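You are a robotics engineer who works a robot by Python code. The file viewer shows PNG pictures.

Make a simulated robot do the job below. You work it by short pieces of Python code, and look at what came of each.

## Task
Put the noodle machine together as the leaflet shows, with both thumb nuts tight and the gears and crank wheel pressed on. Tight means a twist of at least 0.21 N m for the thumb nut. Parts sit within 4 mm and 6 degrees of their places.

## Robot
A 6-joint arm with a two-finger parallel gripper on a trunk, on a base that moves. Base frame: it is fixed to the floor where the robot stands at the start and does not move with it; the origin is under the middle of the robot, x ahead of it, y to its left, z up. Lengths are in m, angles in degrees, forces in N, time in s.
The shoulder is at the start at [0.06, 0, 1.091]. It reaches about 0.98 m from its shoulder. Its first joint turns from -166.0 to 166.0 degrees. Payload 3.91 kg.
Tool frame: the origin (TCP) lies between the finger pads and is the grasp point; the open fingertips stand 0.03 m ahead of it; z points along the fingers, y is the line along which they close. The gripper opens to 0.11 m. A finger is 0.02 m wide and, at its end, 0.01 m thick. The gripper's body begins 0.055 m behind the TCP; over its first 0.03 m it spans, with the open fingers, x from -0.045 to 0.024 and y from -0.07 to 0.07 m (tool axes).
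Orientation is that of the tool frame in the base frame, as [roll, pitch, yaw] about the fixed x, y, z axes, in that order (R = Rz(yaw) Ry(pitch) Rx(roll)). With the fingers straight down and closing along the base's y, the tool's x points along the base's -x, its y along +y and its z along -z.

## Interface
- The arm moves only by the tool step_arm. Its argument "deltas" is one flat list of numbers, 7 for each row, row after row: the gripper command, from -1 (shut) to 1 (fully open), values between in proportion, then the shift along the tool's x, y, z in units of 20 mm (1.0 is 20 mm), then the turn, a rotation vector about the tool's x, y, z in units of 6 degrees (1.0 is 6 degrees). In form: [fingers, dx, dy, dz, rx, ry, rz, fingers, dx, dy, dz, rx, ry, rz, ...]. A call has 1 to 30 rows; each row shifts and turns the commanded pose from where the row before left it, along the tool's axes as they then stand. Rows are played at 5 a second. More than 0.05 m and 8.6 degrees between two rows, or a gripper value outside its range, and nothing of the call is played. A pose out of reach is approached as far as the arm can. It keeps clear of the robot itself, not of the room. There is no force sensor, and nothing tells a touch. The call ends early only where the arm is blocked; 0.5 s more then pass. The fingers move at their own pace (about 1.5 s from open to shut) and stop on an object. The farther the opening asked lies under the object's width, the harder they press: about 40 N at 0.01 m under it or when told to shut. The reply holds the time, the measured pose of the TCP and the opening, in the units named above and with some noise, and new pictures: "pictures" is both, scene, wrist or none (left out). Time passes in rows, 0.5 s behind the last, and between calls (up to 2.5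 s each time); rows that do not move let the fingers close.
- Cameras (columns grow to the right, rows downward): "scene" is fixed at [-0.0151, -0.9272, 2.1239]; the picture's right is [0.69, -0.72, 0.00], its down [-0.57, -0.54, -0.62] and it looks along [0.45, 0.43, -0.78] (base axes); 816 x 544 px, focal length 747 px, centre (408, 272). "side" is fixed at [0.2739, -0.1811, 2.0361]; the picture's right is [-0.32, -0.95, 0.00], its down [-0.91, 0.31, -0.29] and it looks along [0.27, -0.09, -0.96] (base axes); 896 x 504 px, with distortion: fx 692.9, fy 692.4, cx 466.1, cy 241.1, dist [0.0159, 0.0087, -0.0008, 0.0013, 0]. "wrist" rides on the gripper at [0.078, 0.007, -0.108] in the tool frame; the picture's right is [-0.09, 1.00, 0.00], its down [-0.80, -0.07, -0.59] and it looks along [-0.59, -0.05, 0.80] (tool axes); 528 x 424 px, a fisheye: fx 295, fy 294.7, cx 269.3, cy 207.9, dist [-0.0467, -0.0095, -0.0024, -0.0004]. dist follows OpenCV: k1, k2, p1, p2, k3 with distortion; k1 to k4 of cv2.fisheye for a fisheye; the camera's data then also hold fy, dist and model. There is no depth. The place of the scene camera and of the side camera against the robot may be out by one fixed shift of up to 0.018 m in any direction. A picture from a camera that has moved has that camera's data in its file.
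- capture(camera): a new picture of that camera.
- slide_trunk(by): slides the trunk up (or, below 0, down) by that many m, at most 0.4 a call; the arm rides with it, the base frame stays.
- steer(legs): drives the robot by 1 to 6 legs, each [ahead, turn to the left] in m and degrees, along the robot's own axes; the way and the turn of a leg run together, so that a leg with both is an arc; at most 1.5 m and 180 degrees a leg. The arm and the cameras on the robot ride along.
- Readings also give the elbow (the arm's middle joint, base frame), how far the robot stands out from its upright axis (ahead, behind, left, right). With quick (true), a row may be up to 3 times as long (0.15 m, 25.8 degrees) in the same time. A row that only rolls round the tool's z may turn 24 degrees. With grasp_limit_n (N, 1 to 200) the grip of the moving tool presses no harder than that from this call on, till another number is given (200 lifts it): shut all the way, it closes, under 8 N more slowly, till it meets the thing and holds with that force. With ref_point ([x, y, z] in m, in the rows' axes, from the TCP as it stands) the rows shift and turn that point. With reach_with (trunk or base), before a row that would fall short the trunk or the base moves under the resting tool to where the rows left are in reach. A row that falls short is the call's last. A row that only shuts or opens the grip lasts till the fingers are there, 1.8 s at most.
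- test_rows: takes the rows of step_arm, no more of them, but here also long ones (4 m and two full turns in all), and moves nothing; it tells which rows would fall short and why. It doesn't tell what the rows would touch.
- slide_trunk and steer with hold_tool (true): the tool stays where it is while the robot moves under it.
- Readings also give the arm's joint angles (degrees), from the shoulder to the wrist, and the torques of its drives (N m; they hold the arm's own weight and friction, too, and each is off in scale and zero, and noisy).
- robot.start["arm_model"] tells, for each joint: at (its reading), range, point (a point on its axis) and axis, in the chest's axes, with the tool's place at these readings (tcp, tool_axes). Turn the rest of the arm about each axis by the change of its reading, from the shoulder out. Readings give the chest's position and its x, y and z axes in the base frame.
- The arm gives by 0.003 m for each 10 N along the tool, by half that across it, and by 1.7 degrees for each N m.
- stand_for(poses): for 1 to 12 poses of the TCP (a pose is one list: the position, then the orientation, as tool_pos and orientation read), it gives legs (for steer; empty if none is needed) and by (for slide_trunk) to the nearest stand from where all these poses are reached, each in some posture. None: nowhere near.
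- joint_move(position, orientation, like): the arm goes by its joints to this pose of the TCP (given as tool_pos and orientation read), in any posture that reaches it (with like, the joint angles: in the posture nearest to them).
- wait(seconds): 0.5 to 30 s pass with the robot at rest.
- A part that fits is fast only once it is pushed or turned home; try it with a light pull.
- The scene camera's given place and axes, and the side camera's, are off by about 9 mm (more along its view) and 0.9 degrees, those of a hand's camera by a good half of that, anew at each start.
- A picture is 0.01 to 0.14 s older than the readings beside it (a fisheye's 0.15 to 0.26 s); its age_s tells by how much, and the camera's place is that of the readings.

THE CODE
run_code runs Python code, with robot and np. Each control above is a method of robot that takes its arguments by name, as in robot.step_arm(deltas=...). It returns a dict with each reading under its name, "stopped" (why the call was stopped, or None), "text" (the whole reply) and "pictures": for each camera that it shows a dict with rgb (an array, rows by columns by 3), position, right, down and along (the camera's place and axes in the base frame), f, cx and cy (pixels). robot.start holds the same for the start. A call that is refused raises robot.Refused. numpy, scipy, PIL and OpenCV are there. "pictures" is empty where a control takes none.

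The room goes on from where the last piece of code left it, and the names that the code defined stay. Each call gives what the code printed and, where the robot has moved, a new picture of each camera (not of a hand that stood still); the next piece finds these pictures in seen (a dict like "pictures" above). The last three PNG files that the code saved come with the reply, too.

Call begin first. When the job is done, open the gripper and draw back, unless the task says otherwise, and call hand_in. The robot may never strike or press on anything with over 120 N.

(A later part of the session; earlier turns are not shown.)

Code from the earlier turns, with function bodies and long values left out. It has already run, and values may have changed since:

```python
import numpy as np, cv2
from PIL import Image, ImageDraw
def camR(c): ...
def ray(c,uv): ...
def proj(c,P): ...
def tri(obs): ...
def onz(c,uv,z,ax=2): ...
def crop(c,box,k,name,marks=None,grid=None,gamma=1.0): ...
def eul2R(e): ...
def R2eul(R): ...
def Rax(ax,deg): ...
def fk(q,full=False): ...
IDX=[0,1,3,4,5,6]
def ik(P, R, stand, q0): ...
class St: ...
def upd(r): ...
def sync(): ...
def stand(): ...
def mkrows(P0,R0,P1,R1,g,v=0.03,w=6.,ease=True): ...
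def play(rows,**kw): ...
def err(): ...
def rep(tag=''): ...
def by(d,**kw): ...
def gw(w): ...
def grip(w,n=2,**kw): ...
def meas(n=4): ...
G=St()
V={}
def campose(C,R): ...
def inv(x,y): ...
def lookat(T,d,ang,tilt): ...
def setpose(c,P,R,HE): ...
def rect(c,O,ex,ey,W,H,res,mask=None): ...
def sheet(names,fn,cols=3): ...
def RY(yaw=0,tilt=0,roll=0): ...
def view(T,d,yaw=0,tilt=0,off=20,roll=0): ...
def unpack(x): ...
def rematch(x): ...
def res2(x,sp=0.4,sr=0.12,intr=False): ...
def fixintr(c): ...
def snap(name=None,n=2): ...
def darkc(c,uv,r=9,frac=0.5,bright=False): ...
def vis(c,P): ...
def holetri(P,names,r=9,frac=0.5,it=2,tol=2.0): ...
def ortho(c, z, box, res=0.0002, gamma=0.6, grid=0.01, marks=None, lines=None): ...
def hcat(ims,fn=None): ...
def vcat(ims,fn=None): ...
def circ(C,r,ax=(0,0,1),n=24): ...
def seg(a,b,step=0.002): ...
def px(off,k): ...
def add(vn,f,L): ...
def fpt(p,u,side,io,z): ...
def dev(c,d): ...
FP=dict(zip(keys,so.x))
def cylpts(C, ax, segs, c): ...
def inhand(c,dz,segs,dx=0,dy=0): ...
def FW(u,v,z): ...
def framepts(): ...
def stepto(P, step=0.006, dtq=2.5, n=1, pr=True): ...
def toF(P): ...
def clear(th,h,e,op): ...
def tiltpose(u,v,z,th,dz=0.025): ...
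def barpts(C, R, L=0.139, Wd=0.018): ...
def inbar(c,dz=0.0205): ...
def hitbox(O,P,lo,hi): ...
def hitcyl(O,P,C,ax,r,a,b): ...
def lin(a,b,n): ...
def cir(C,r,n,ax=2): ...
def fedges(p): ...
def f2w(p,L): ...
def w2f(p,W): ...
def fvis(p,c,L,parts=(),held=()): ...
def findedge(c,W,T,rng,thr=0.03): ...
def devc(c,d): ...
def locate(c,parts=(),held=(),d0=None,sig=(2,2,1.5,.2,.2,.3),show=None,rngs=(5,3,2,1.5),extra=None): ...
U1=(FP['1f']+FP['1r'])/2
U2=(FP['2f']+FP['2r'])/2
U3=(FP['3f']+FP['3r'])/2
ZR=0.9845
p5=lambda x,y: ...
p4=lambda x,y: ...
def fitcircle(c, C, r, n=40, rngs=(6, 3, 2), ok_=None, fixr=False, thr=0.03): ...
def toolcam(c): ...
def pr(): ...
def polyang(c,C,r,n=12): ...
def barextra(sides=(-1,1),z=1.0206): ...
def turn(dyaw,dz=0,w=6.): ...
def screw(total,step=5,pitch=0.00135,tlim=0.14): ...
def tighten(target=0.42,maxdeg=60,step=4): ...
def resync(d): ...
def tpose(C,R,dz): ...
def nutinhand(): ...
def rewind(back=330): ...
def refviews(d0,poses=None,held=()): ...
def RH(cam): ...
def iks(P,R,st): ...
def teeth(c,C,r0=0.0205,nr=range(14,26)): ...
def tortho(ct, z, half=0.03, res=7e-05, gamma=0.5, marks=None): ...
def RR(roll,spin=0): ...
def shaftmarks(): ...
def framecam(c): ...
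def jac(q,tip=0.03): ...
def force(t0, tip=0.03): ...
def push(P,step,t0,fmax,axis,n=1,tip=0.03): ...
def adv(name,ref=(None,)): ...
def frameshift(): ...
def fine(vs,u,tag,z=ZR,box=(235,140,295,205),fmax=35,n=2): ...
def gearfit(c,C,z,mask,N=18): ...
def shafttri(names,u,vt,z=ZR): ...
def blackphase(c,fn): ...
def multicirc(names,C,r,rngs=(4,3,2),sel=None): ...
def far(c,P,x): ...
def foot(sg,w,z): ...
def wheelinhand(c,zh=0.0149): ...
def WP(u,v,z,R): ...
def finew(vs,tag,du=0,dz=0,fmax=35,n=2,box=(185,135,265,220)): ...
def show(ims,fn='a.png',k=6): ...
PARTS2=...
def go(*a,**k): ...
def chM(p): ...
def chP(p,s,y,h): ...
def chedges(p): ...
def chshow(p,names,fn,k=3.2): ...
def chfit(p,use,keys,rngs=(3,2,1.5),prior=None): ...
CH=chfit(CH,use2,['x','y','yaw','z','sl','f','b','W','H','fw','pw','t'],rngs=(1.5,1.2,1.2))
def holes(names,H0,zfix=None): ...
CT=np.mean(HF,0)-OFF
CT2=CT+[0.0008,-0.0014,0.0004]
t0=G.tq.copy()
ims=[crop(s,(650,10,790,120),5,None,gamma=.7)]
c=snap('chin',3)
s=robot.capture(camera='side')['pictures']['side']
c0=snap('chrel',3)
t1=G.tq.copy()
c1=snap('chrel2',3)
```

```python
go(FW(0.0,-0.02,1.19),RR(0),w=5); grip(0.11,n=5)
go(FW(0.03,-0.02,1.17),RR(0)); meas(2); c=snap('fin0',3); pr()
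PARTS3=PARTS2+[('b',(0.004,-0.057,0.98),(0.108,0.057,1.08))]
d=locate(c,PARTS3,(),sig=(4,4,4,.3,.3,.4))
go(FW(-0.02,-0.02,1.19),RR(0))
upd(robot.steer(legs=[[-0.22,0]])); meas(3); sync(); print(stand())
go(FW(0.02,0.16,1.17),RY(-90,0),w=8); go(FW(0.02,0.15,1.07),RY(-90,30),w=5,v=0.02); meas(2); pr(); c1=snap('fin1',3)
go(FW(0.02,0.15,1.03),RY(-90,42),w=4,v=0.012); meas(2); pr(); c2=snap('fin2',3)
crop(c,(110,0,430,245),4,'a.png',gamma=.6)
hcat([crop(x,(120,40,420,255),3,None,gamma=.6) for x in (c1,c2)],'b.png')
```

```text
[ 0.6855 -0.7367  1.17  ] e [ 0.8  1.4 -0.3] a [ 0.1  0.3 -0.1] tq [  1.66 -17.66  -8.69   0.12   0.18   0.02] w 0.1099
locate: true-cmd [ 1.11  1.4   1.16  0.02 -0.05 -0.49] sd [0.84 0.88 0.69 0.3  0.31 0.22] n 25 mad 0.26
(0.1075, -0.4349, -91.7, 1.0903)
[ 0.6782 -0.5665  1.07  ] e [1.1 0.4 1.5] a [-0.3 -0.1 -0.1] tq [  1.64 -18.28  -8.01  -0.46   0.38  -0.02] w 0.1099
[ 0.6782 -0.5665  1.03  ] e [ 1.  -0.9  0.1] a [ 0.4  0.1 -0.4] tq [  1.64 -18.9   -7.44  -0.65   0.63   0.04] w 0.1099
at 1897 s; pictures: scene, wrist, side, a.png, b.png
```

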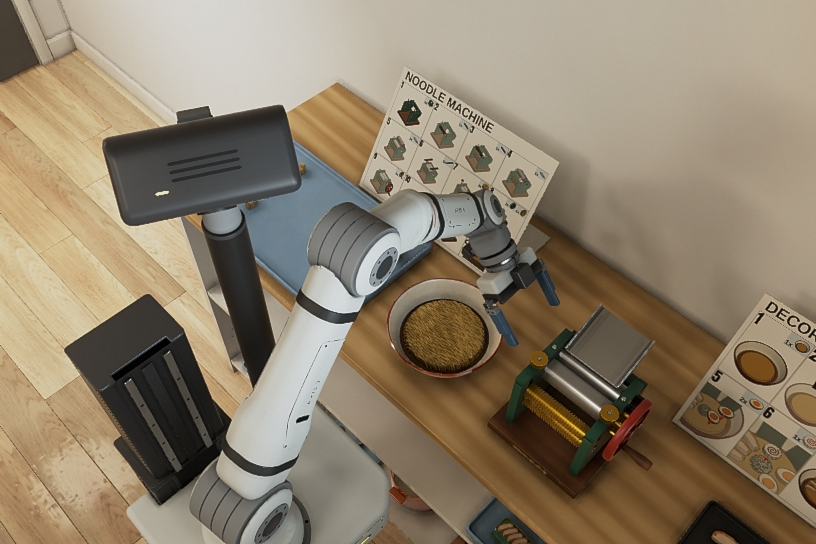

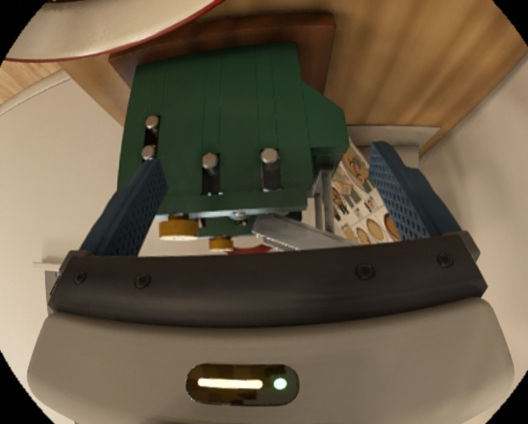

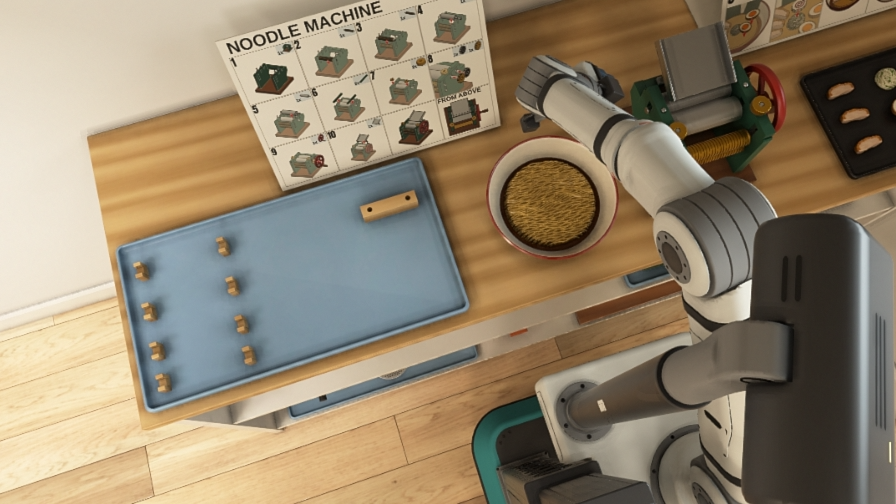

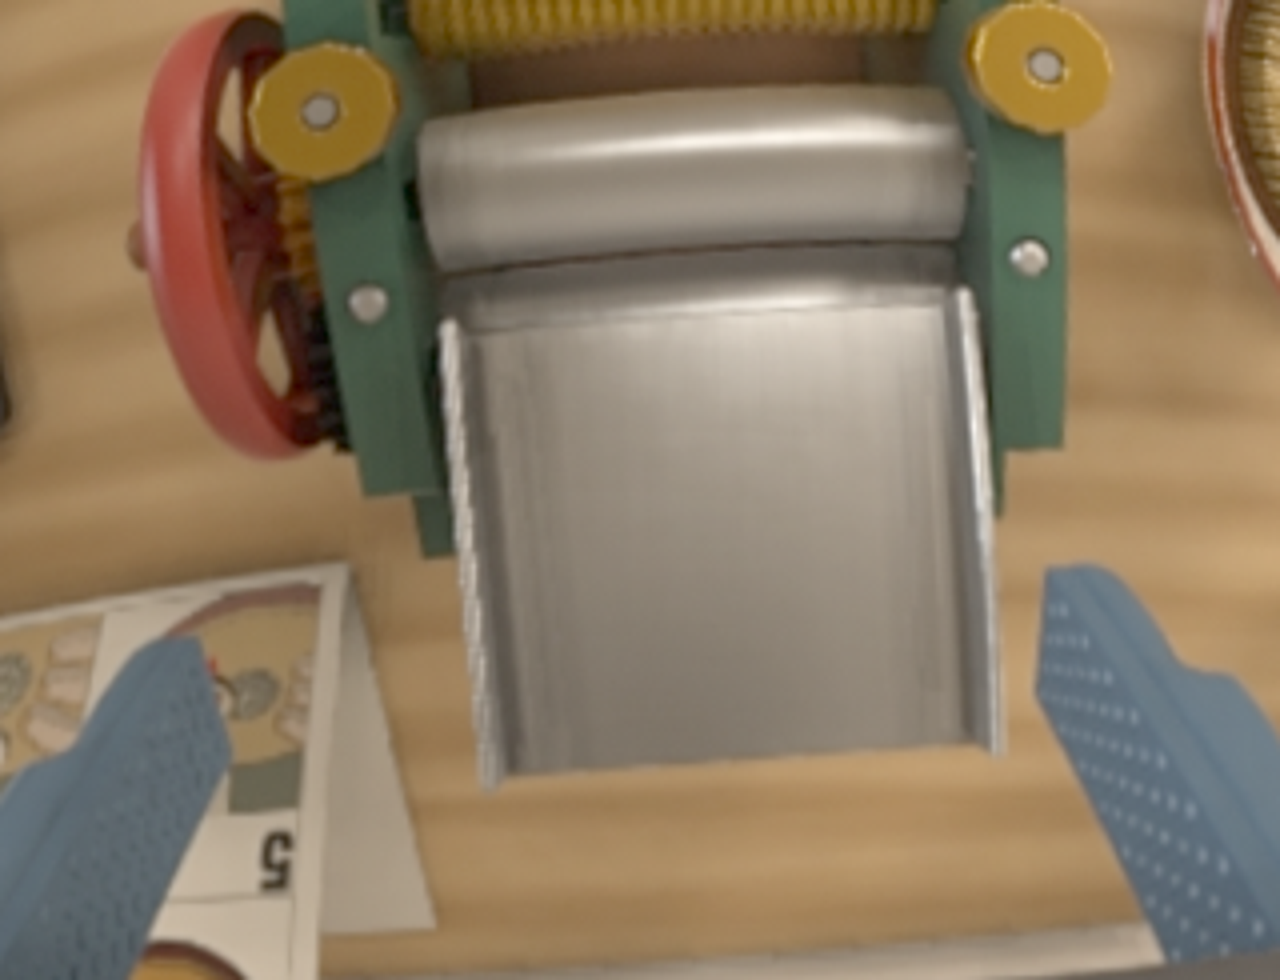

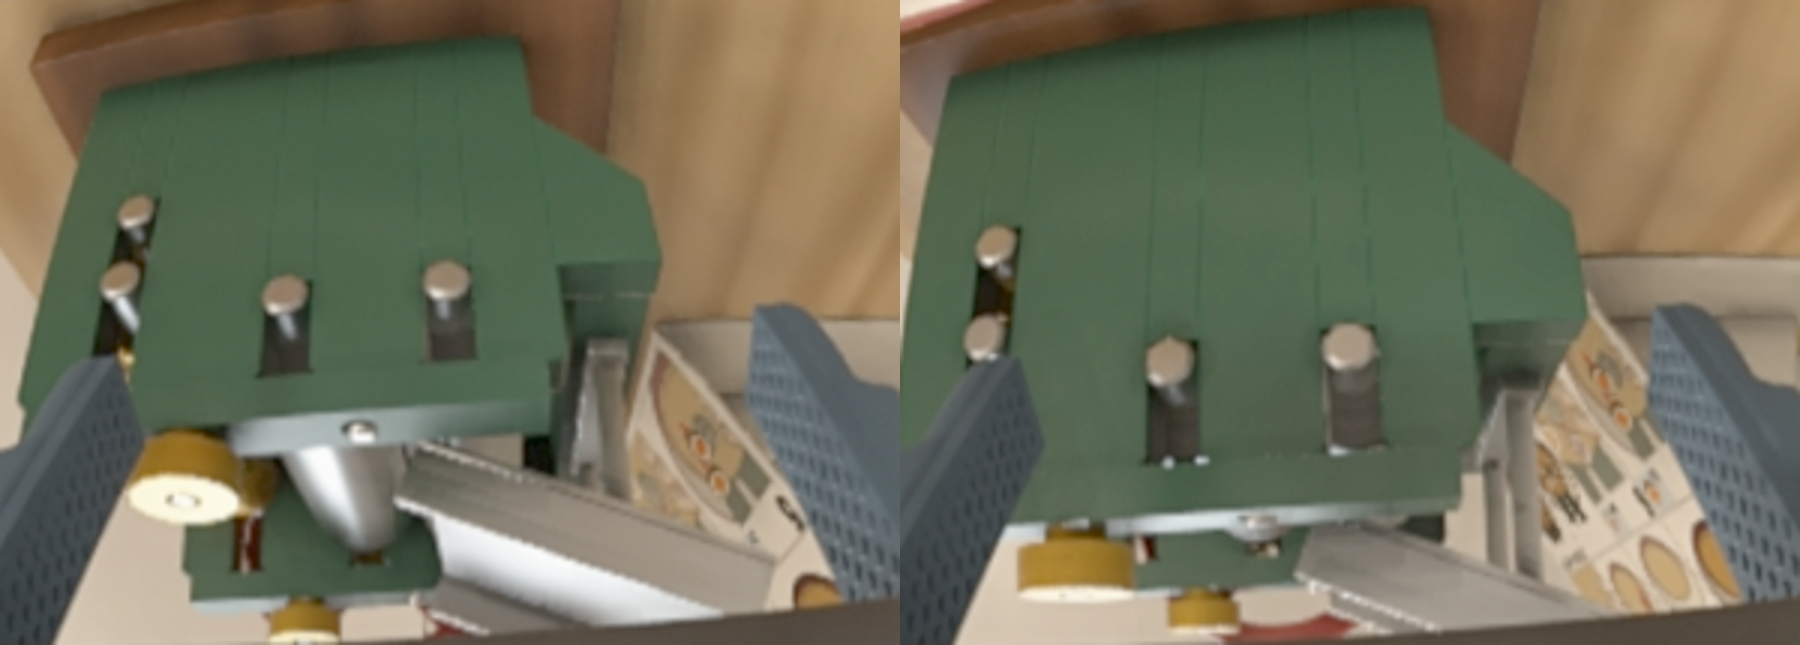

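```python
c=V['fin2']; d=locate(c,PARTS3,(),sig=(3,3,3,.3,.3,.4)); cc=devc(c,d); cf=framecam(cc)
for u,z,r in [(U2,ZR,0.006),(U3,ZR,0.006),(U1,0.945,0.005)]:
    print(u,fitcircle(cf,[u,z,-0.083],r,rngs=(4,3,2)))
def side(cf,v,box,res=0.00015):
    u0,u1,z0,z1=box; im=rect(cf,[u0,z1,-v],[1,0,0],[0,-1,0],u1-u0,z1-z0,res); im=Image.fromarray((255*(im/255.)**.6).astype(np.uint8)); dr=ImageDraw.Draw(im)
    for u in np.arange(np.ceil(u0*100),u1*100)/100:
        dr.text(((u-u0)/res-10,0),'%.2f'%u,fill=(255,255,0))
        for z in np.arange(np.ceil(z0*100),z1*100)/100:
            X,Y=(u-u0)/res,(z1-z)/res; dr.line([X-2,Y,X+2,Y],fill=(0,255,255)); dr.line([X,Y-2,X,Y+2],fill=(0,255,255))
    for z in np.arange(np.ceil(z0*100),z1*100)/100: dr.text((0,(z1-z)/res-5),'%.2f'%z,fill=(255,255,0))
    return im
hcat([side(cf,0.083,(-0.09,0.05,0.93,1.045)),side(cf,0.039,(0.04,0.10,0.96,1.06),0.00013)],'a.png')
```

```text
locate: true-cmd [ 1.4  -0.14 -0.13  0.12 -0.14 -0.21] sd [0.35 0.6  0.47 0.33 0.23 0.23] n 68 mad 0.18
-0.019212095419618012 (array([-0.0193,  0.9844, -0.083 ]), np.float64(0.00582904032462545), 40, 0.16)
0.023117432386305307 (array([ 0.0229,  0.9845, -0.083 ]), np.float64(0.0057844529318372565), 40, 0.07)
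-0.06918579137305893 (array([-0.0688,  0.9448, -0.083 ]), np.float64(0.005918800831869497), 40, 0.21)
at 1897 s; pictures: a.png
```

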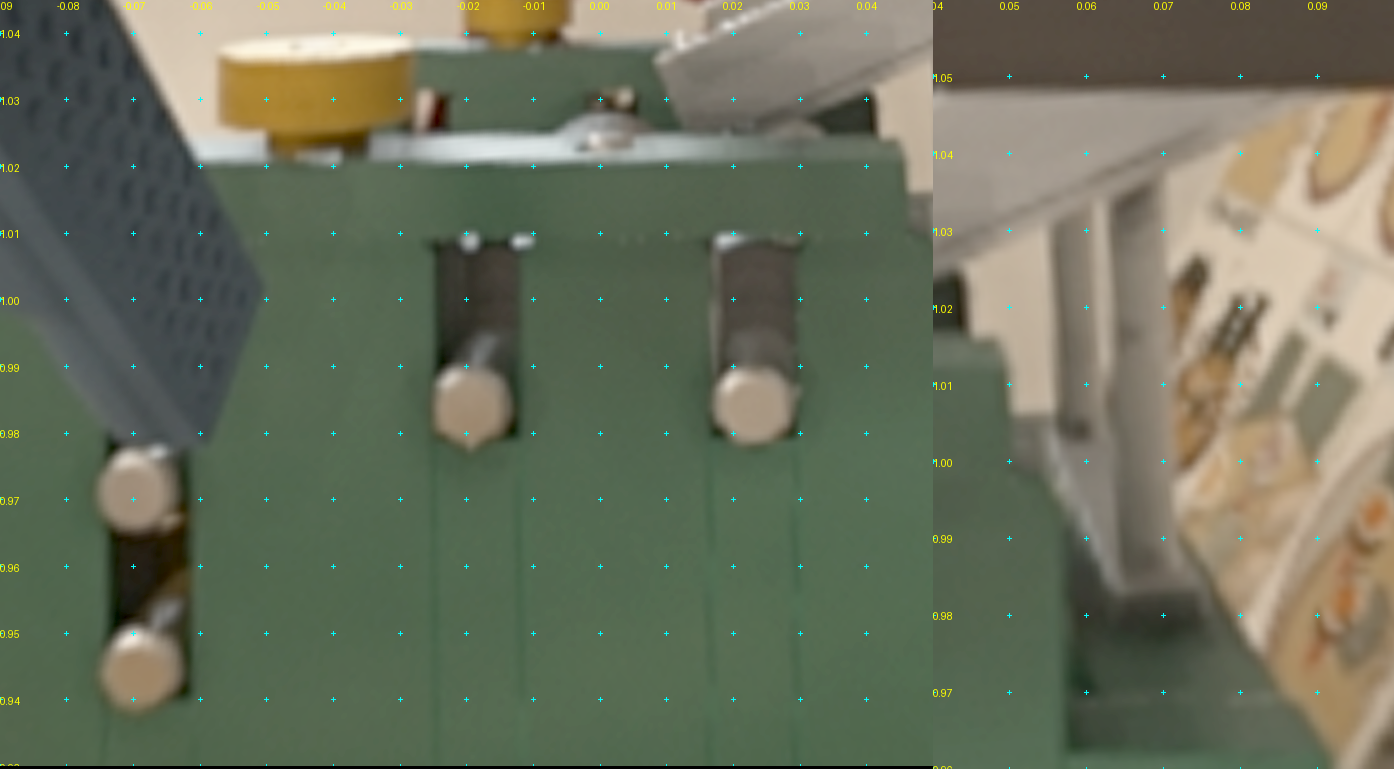

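```python
for n in ['fin0','fin1','fin2','chrel2']:
    d=locate(V[n],PARTS3,(),sig=(3,3,3,.3,.3,.4)); V[n+'c']=devc(V[n],d)
nomz=CH['z']-0.8875+FP['zc']; Hc=FW(FP['hu'],0,FP['zc'])
C2=dict(CH); C2.update(x=Hc[0]-0.002,y=Hc[1],z=nomz,fz=0.985,W=0.055,t=0.0025,sl=25.2,yaw=-0.9)
u3={'fin0c':['Rotop','Lotop','front1','rear1'],'fin1c':['Lbot','Lotop','Lfront','Lrear'],'fin2c':['Lbot','Lotop','Lfront']}
C2=chfit(C2,u3,['x','y','z','yaw','sl'],rngs=(4,3,2,1.5))
print('plate point minus nominal (mm)',np.round((np.array([C2['x'],C2['y'],C2['z']])-np.r_[Hc[:2],nomz])*1000,1),'slope',C2['sl'],'in tray',CH['sl'])
ims=[]
for n in u3:
    c=V[n]; m=proj(c,np.concatenate([e[0] for k,e in chedges(C2).items() if n!='fin0c' or k[:4] not in('post','foot')])); ims.append(crop(c,(210,60,410,255),3.1,None,marks=m,gamma=.65))
hcat(ims,'a.png')
def postlean(c,v,u0,z0,z1,conv):
    cf=conv(c); out=[]
    for du in (-0.004,0.004):
        P,T=lin((u0+du,z0,v),(u0+du,z1,v),14); q,nn,ok,w=findedge(cf,P,T,4,0.015); Q=onz(cf,q[ok],v); k=np.polyfit(Q[:,1]-z0,Q[:,0],1); out.append((round(np.degrees(k[0]),1),round(k[1],4),round(np.std(np.polyval(k,Q[:,1]-z0)-Q[:,0])*1000,2)))
    return out
print('frame',postlean(V['fin2c'],-0.039,0.0675,0.990,1.032,framecam))
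def worldcam(c):
    cc=dict(c); cc.pop('lg',None); M=np.array([[1,0,0],[0,0,1],[0,-1,0]]); cc['position']=M@c['position']
    for k in ['right','down','along']: cc[k]=M@np.array(c[k])
    return cc
print('tray',postlean(V['ch3'],0.1387,0.7007,0.898,0.935,worldcam),postlean(V['ch4'],0.1387,0.7007,0.898,0.922,worldcam))
```

```text
locate: true-cmd [ 1.09  1.36  1.15  0.04 -0.06 -0.48] sd [0.85 0.88 0.69 0.3  0.31 0.22] n 25 mad 0.27
locate: true-cmd [ 1.34 -0.08  0.39 -0.39 -0.01 -0.17] sd [0.36 0.68 0.49 0.24 0.18 0.12] n 88 mad 0.33
locate: true-cmd [ 1.4  -0.14 -0.13  0.12 -0.14 -0.21] sd [0.35 0.6  0.47 0.33 0.23 0.23] n 68 mad 0.18
locate: true-cmd [ 0.72  1.27  0.5  -0.02 -0.01 -0.37] sd [0.46 0.42 0.56 0.28 0.3  0.16] n 27 mad 0.12
{'x': (np.float64(0.7245), np.float64(0.16)), 'y': (np.float64(-0.7176), np.float64(0.13)), 'z': (np.float64(1.0404), np.float64(0.19)), 'yaw': (np.float64(-0.673), np.float64(0.2)), 'sl': (np.float64(24.7338), np.float64(0.27))} 0.91
plate point minus nominal (mm) [-0.5 -0.3 -0.4] slope 24.73380079523949 in tray 24.387959884862568
frame [(np.float64(-1.0), np.float64(0.0636), np.float64(0.35)), (np.float64(-1.9), np.float64(0.0726), np.float64(0.95))]
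tray [(np.float64(-1.7), np.float64(0.6977), np.float64(0.37)), (np.float64(2.6), np.float64(0.7045), np.float64(0.67))] [(np.float64(-3.6), np.float64(0.6974), np.float64(0.1)), (np.float64(1.3), np.float64(0.7049), np.float64(0.71))]
at 1897 s; pictures: a.png
```

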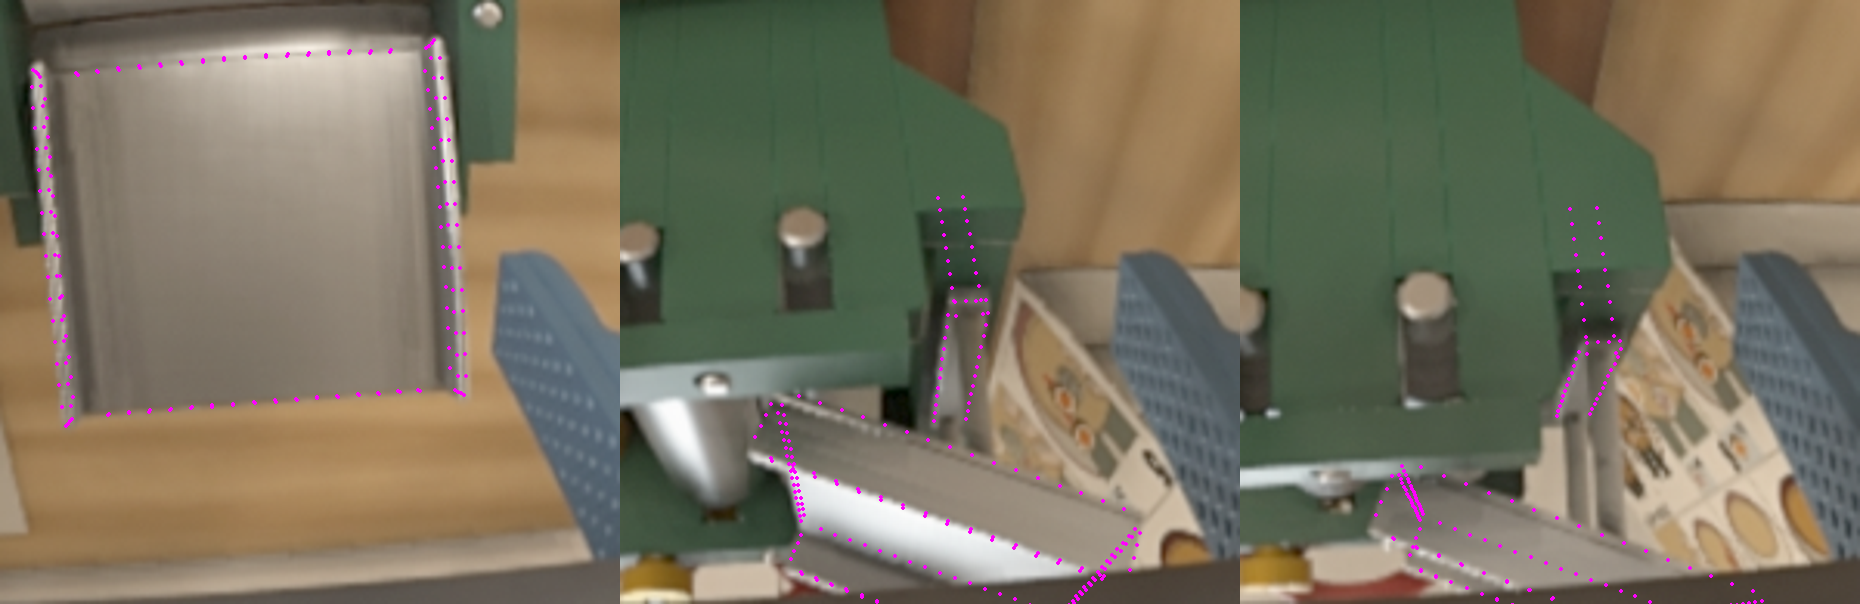

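```python
go(FW(0.02,0.16,1.10),RY(-90,25),w=4,v=0.015); go(FW(0.0,0.17,1.20),RY(-90,0),w=5)
go([0.55,-0.50,1.22],RY(0),w=8); meas(1); rep()
upd(robot.wait(seconds=5))
s=robot.capture(camera='scene')['pictures']['scene']; s2=robot.capture(camera='side')['pictures']['side']
hcat([crop(s,(470,280,690,510),4,None,gamma=.8),crop(s2,(595,10,815,240),4,None,gamma=.8)],'a.png')
print(G.w)
```

```text
cmd [ 0.55 -0.5   1.22] err mm [ 0.  -0.4 -0.9] deg [ 0.1 -0.2 -0.1] w 0.1099 q [-91.   6.   0.  99.   0.  75.  -1.] tq [  1.74 -10.1   -0.32  -8.93   0.12   0.19   0.07]
0.1099
at 1910 s; pictures: scene, wrist, side, a.png
```

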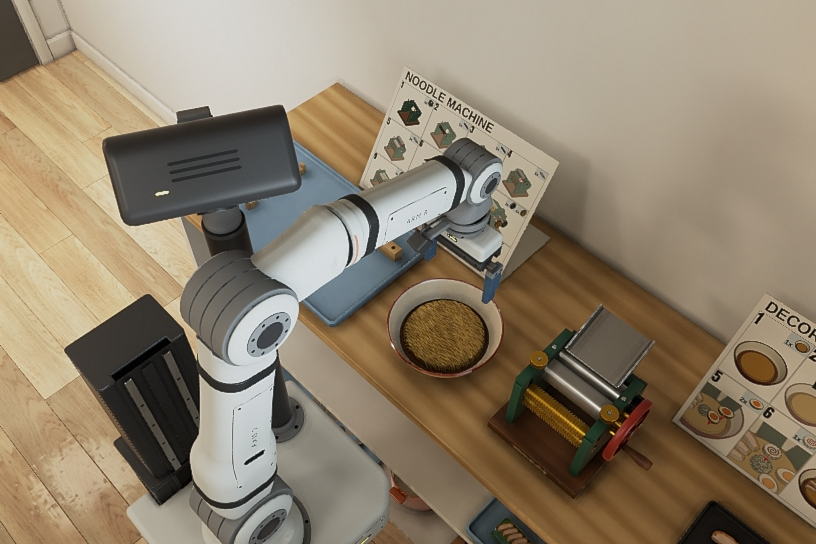

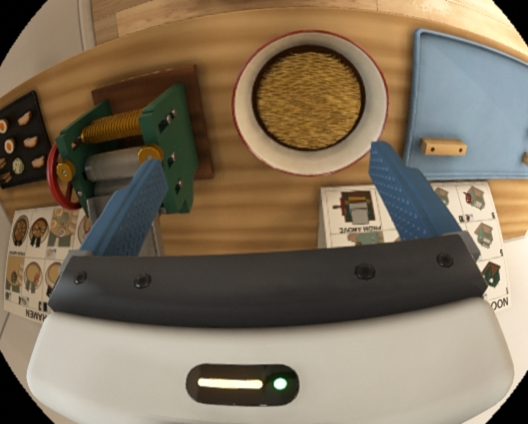

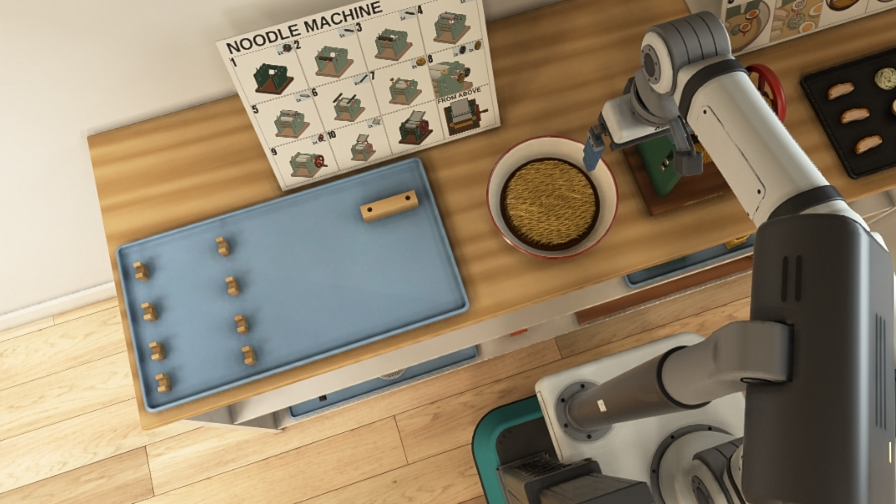

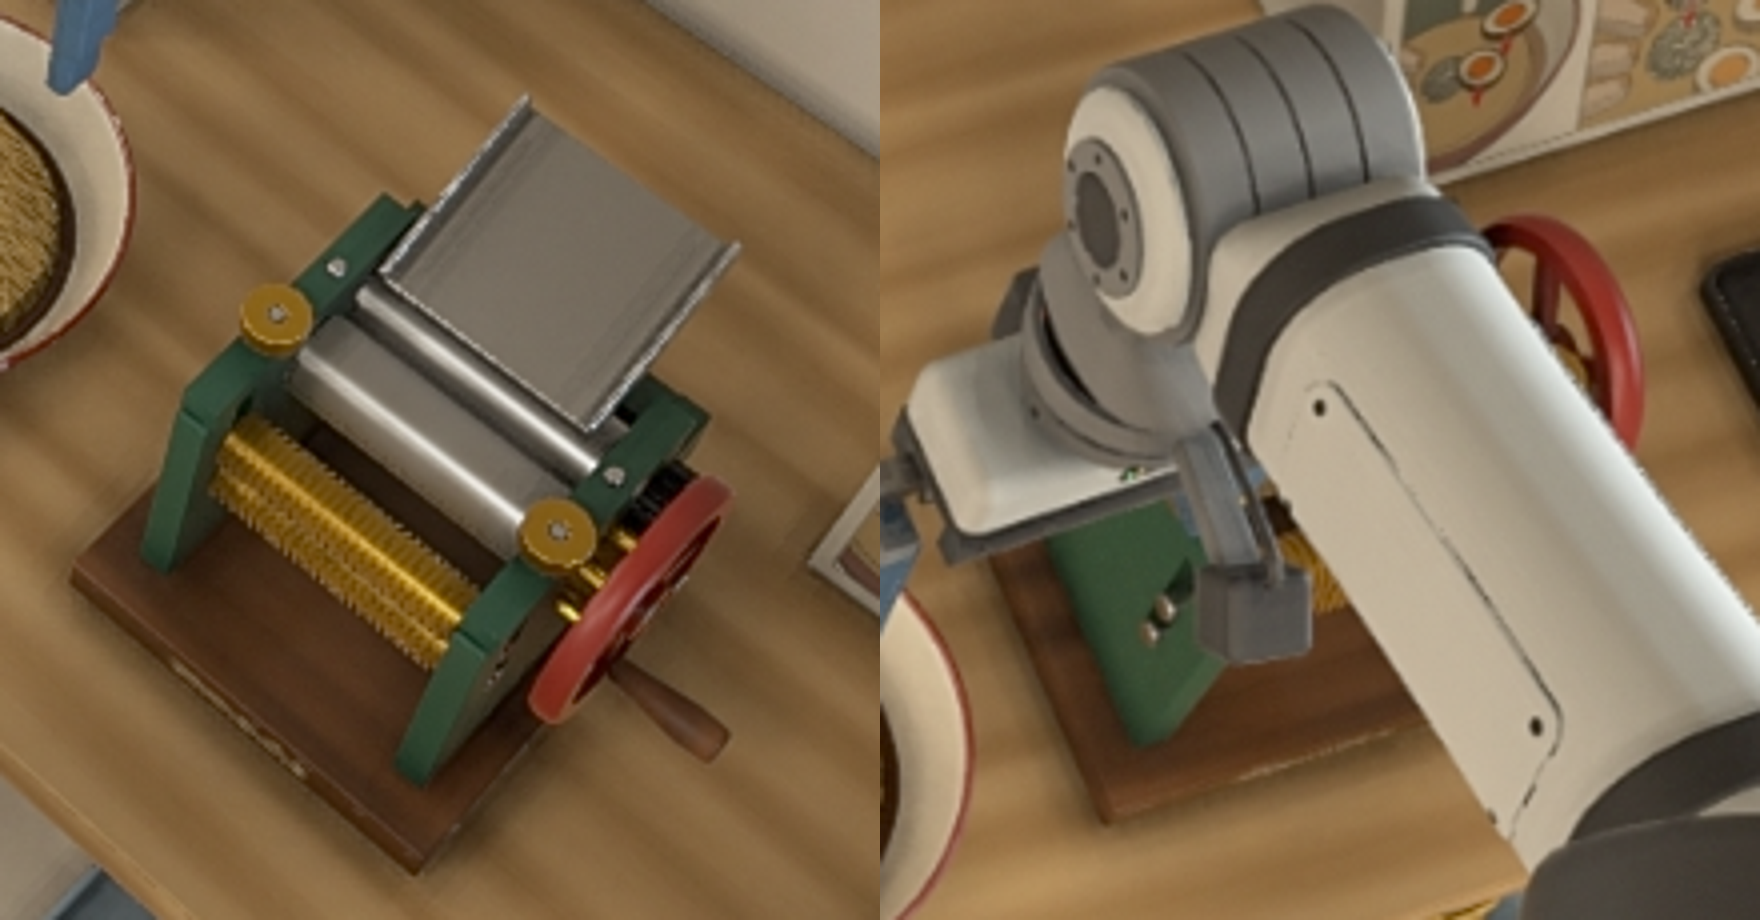

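Request:
hand_in()

```text
Handed in.
```

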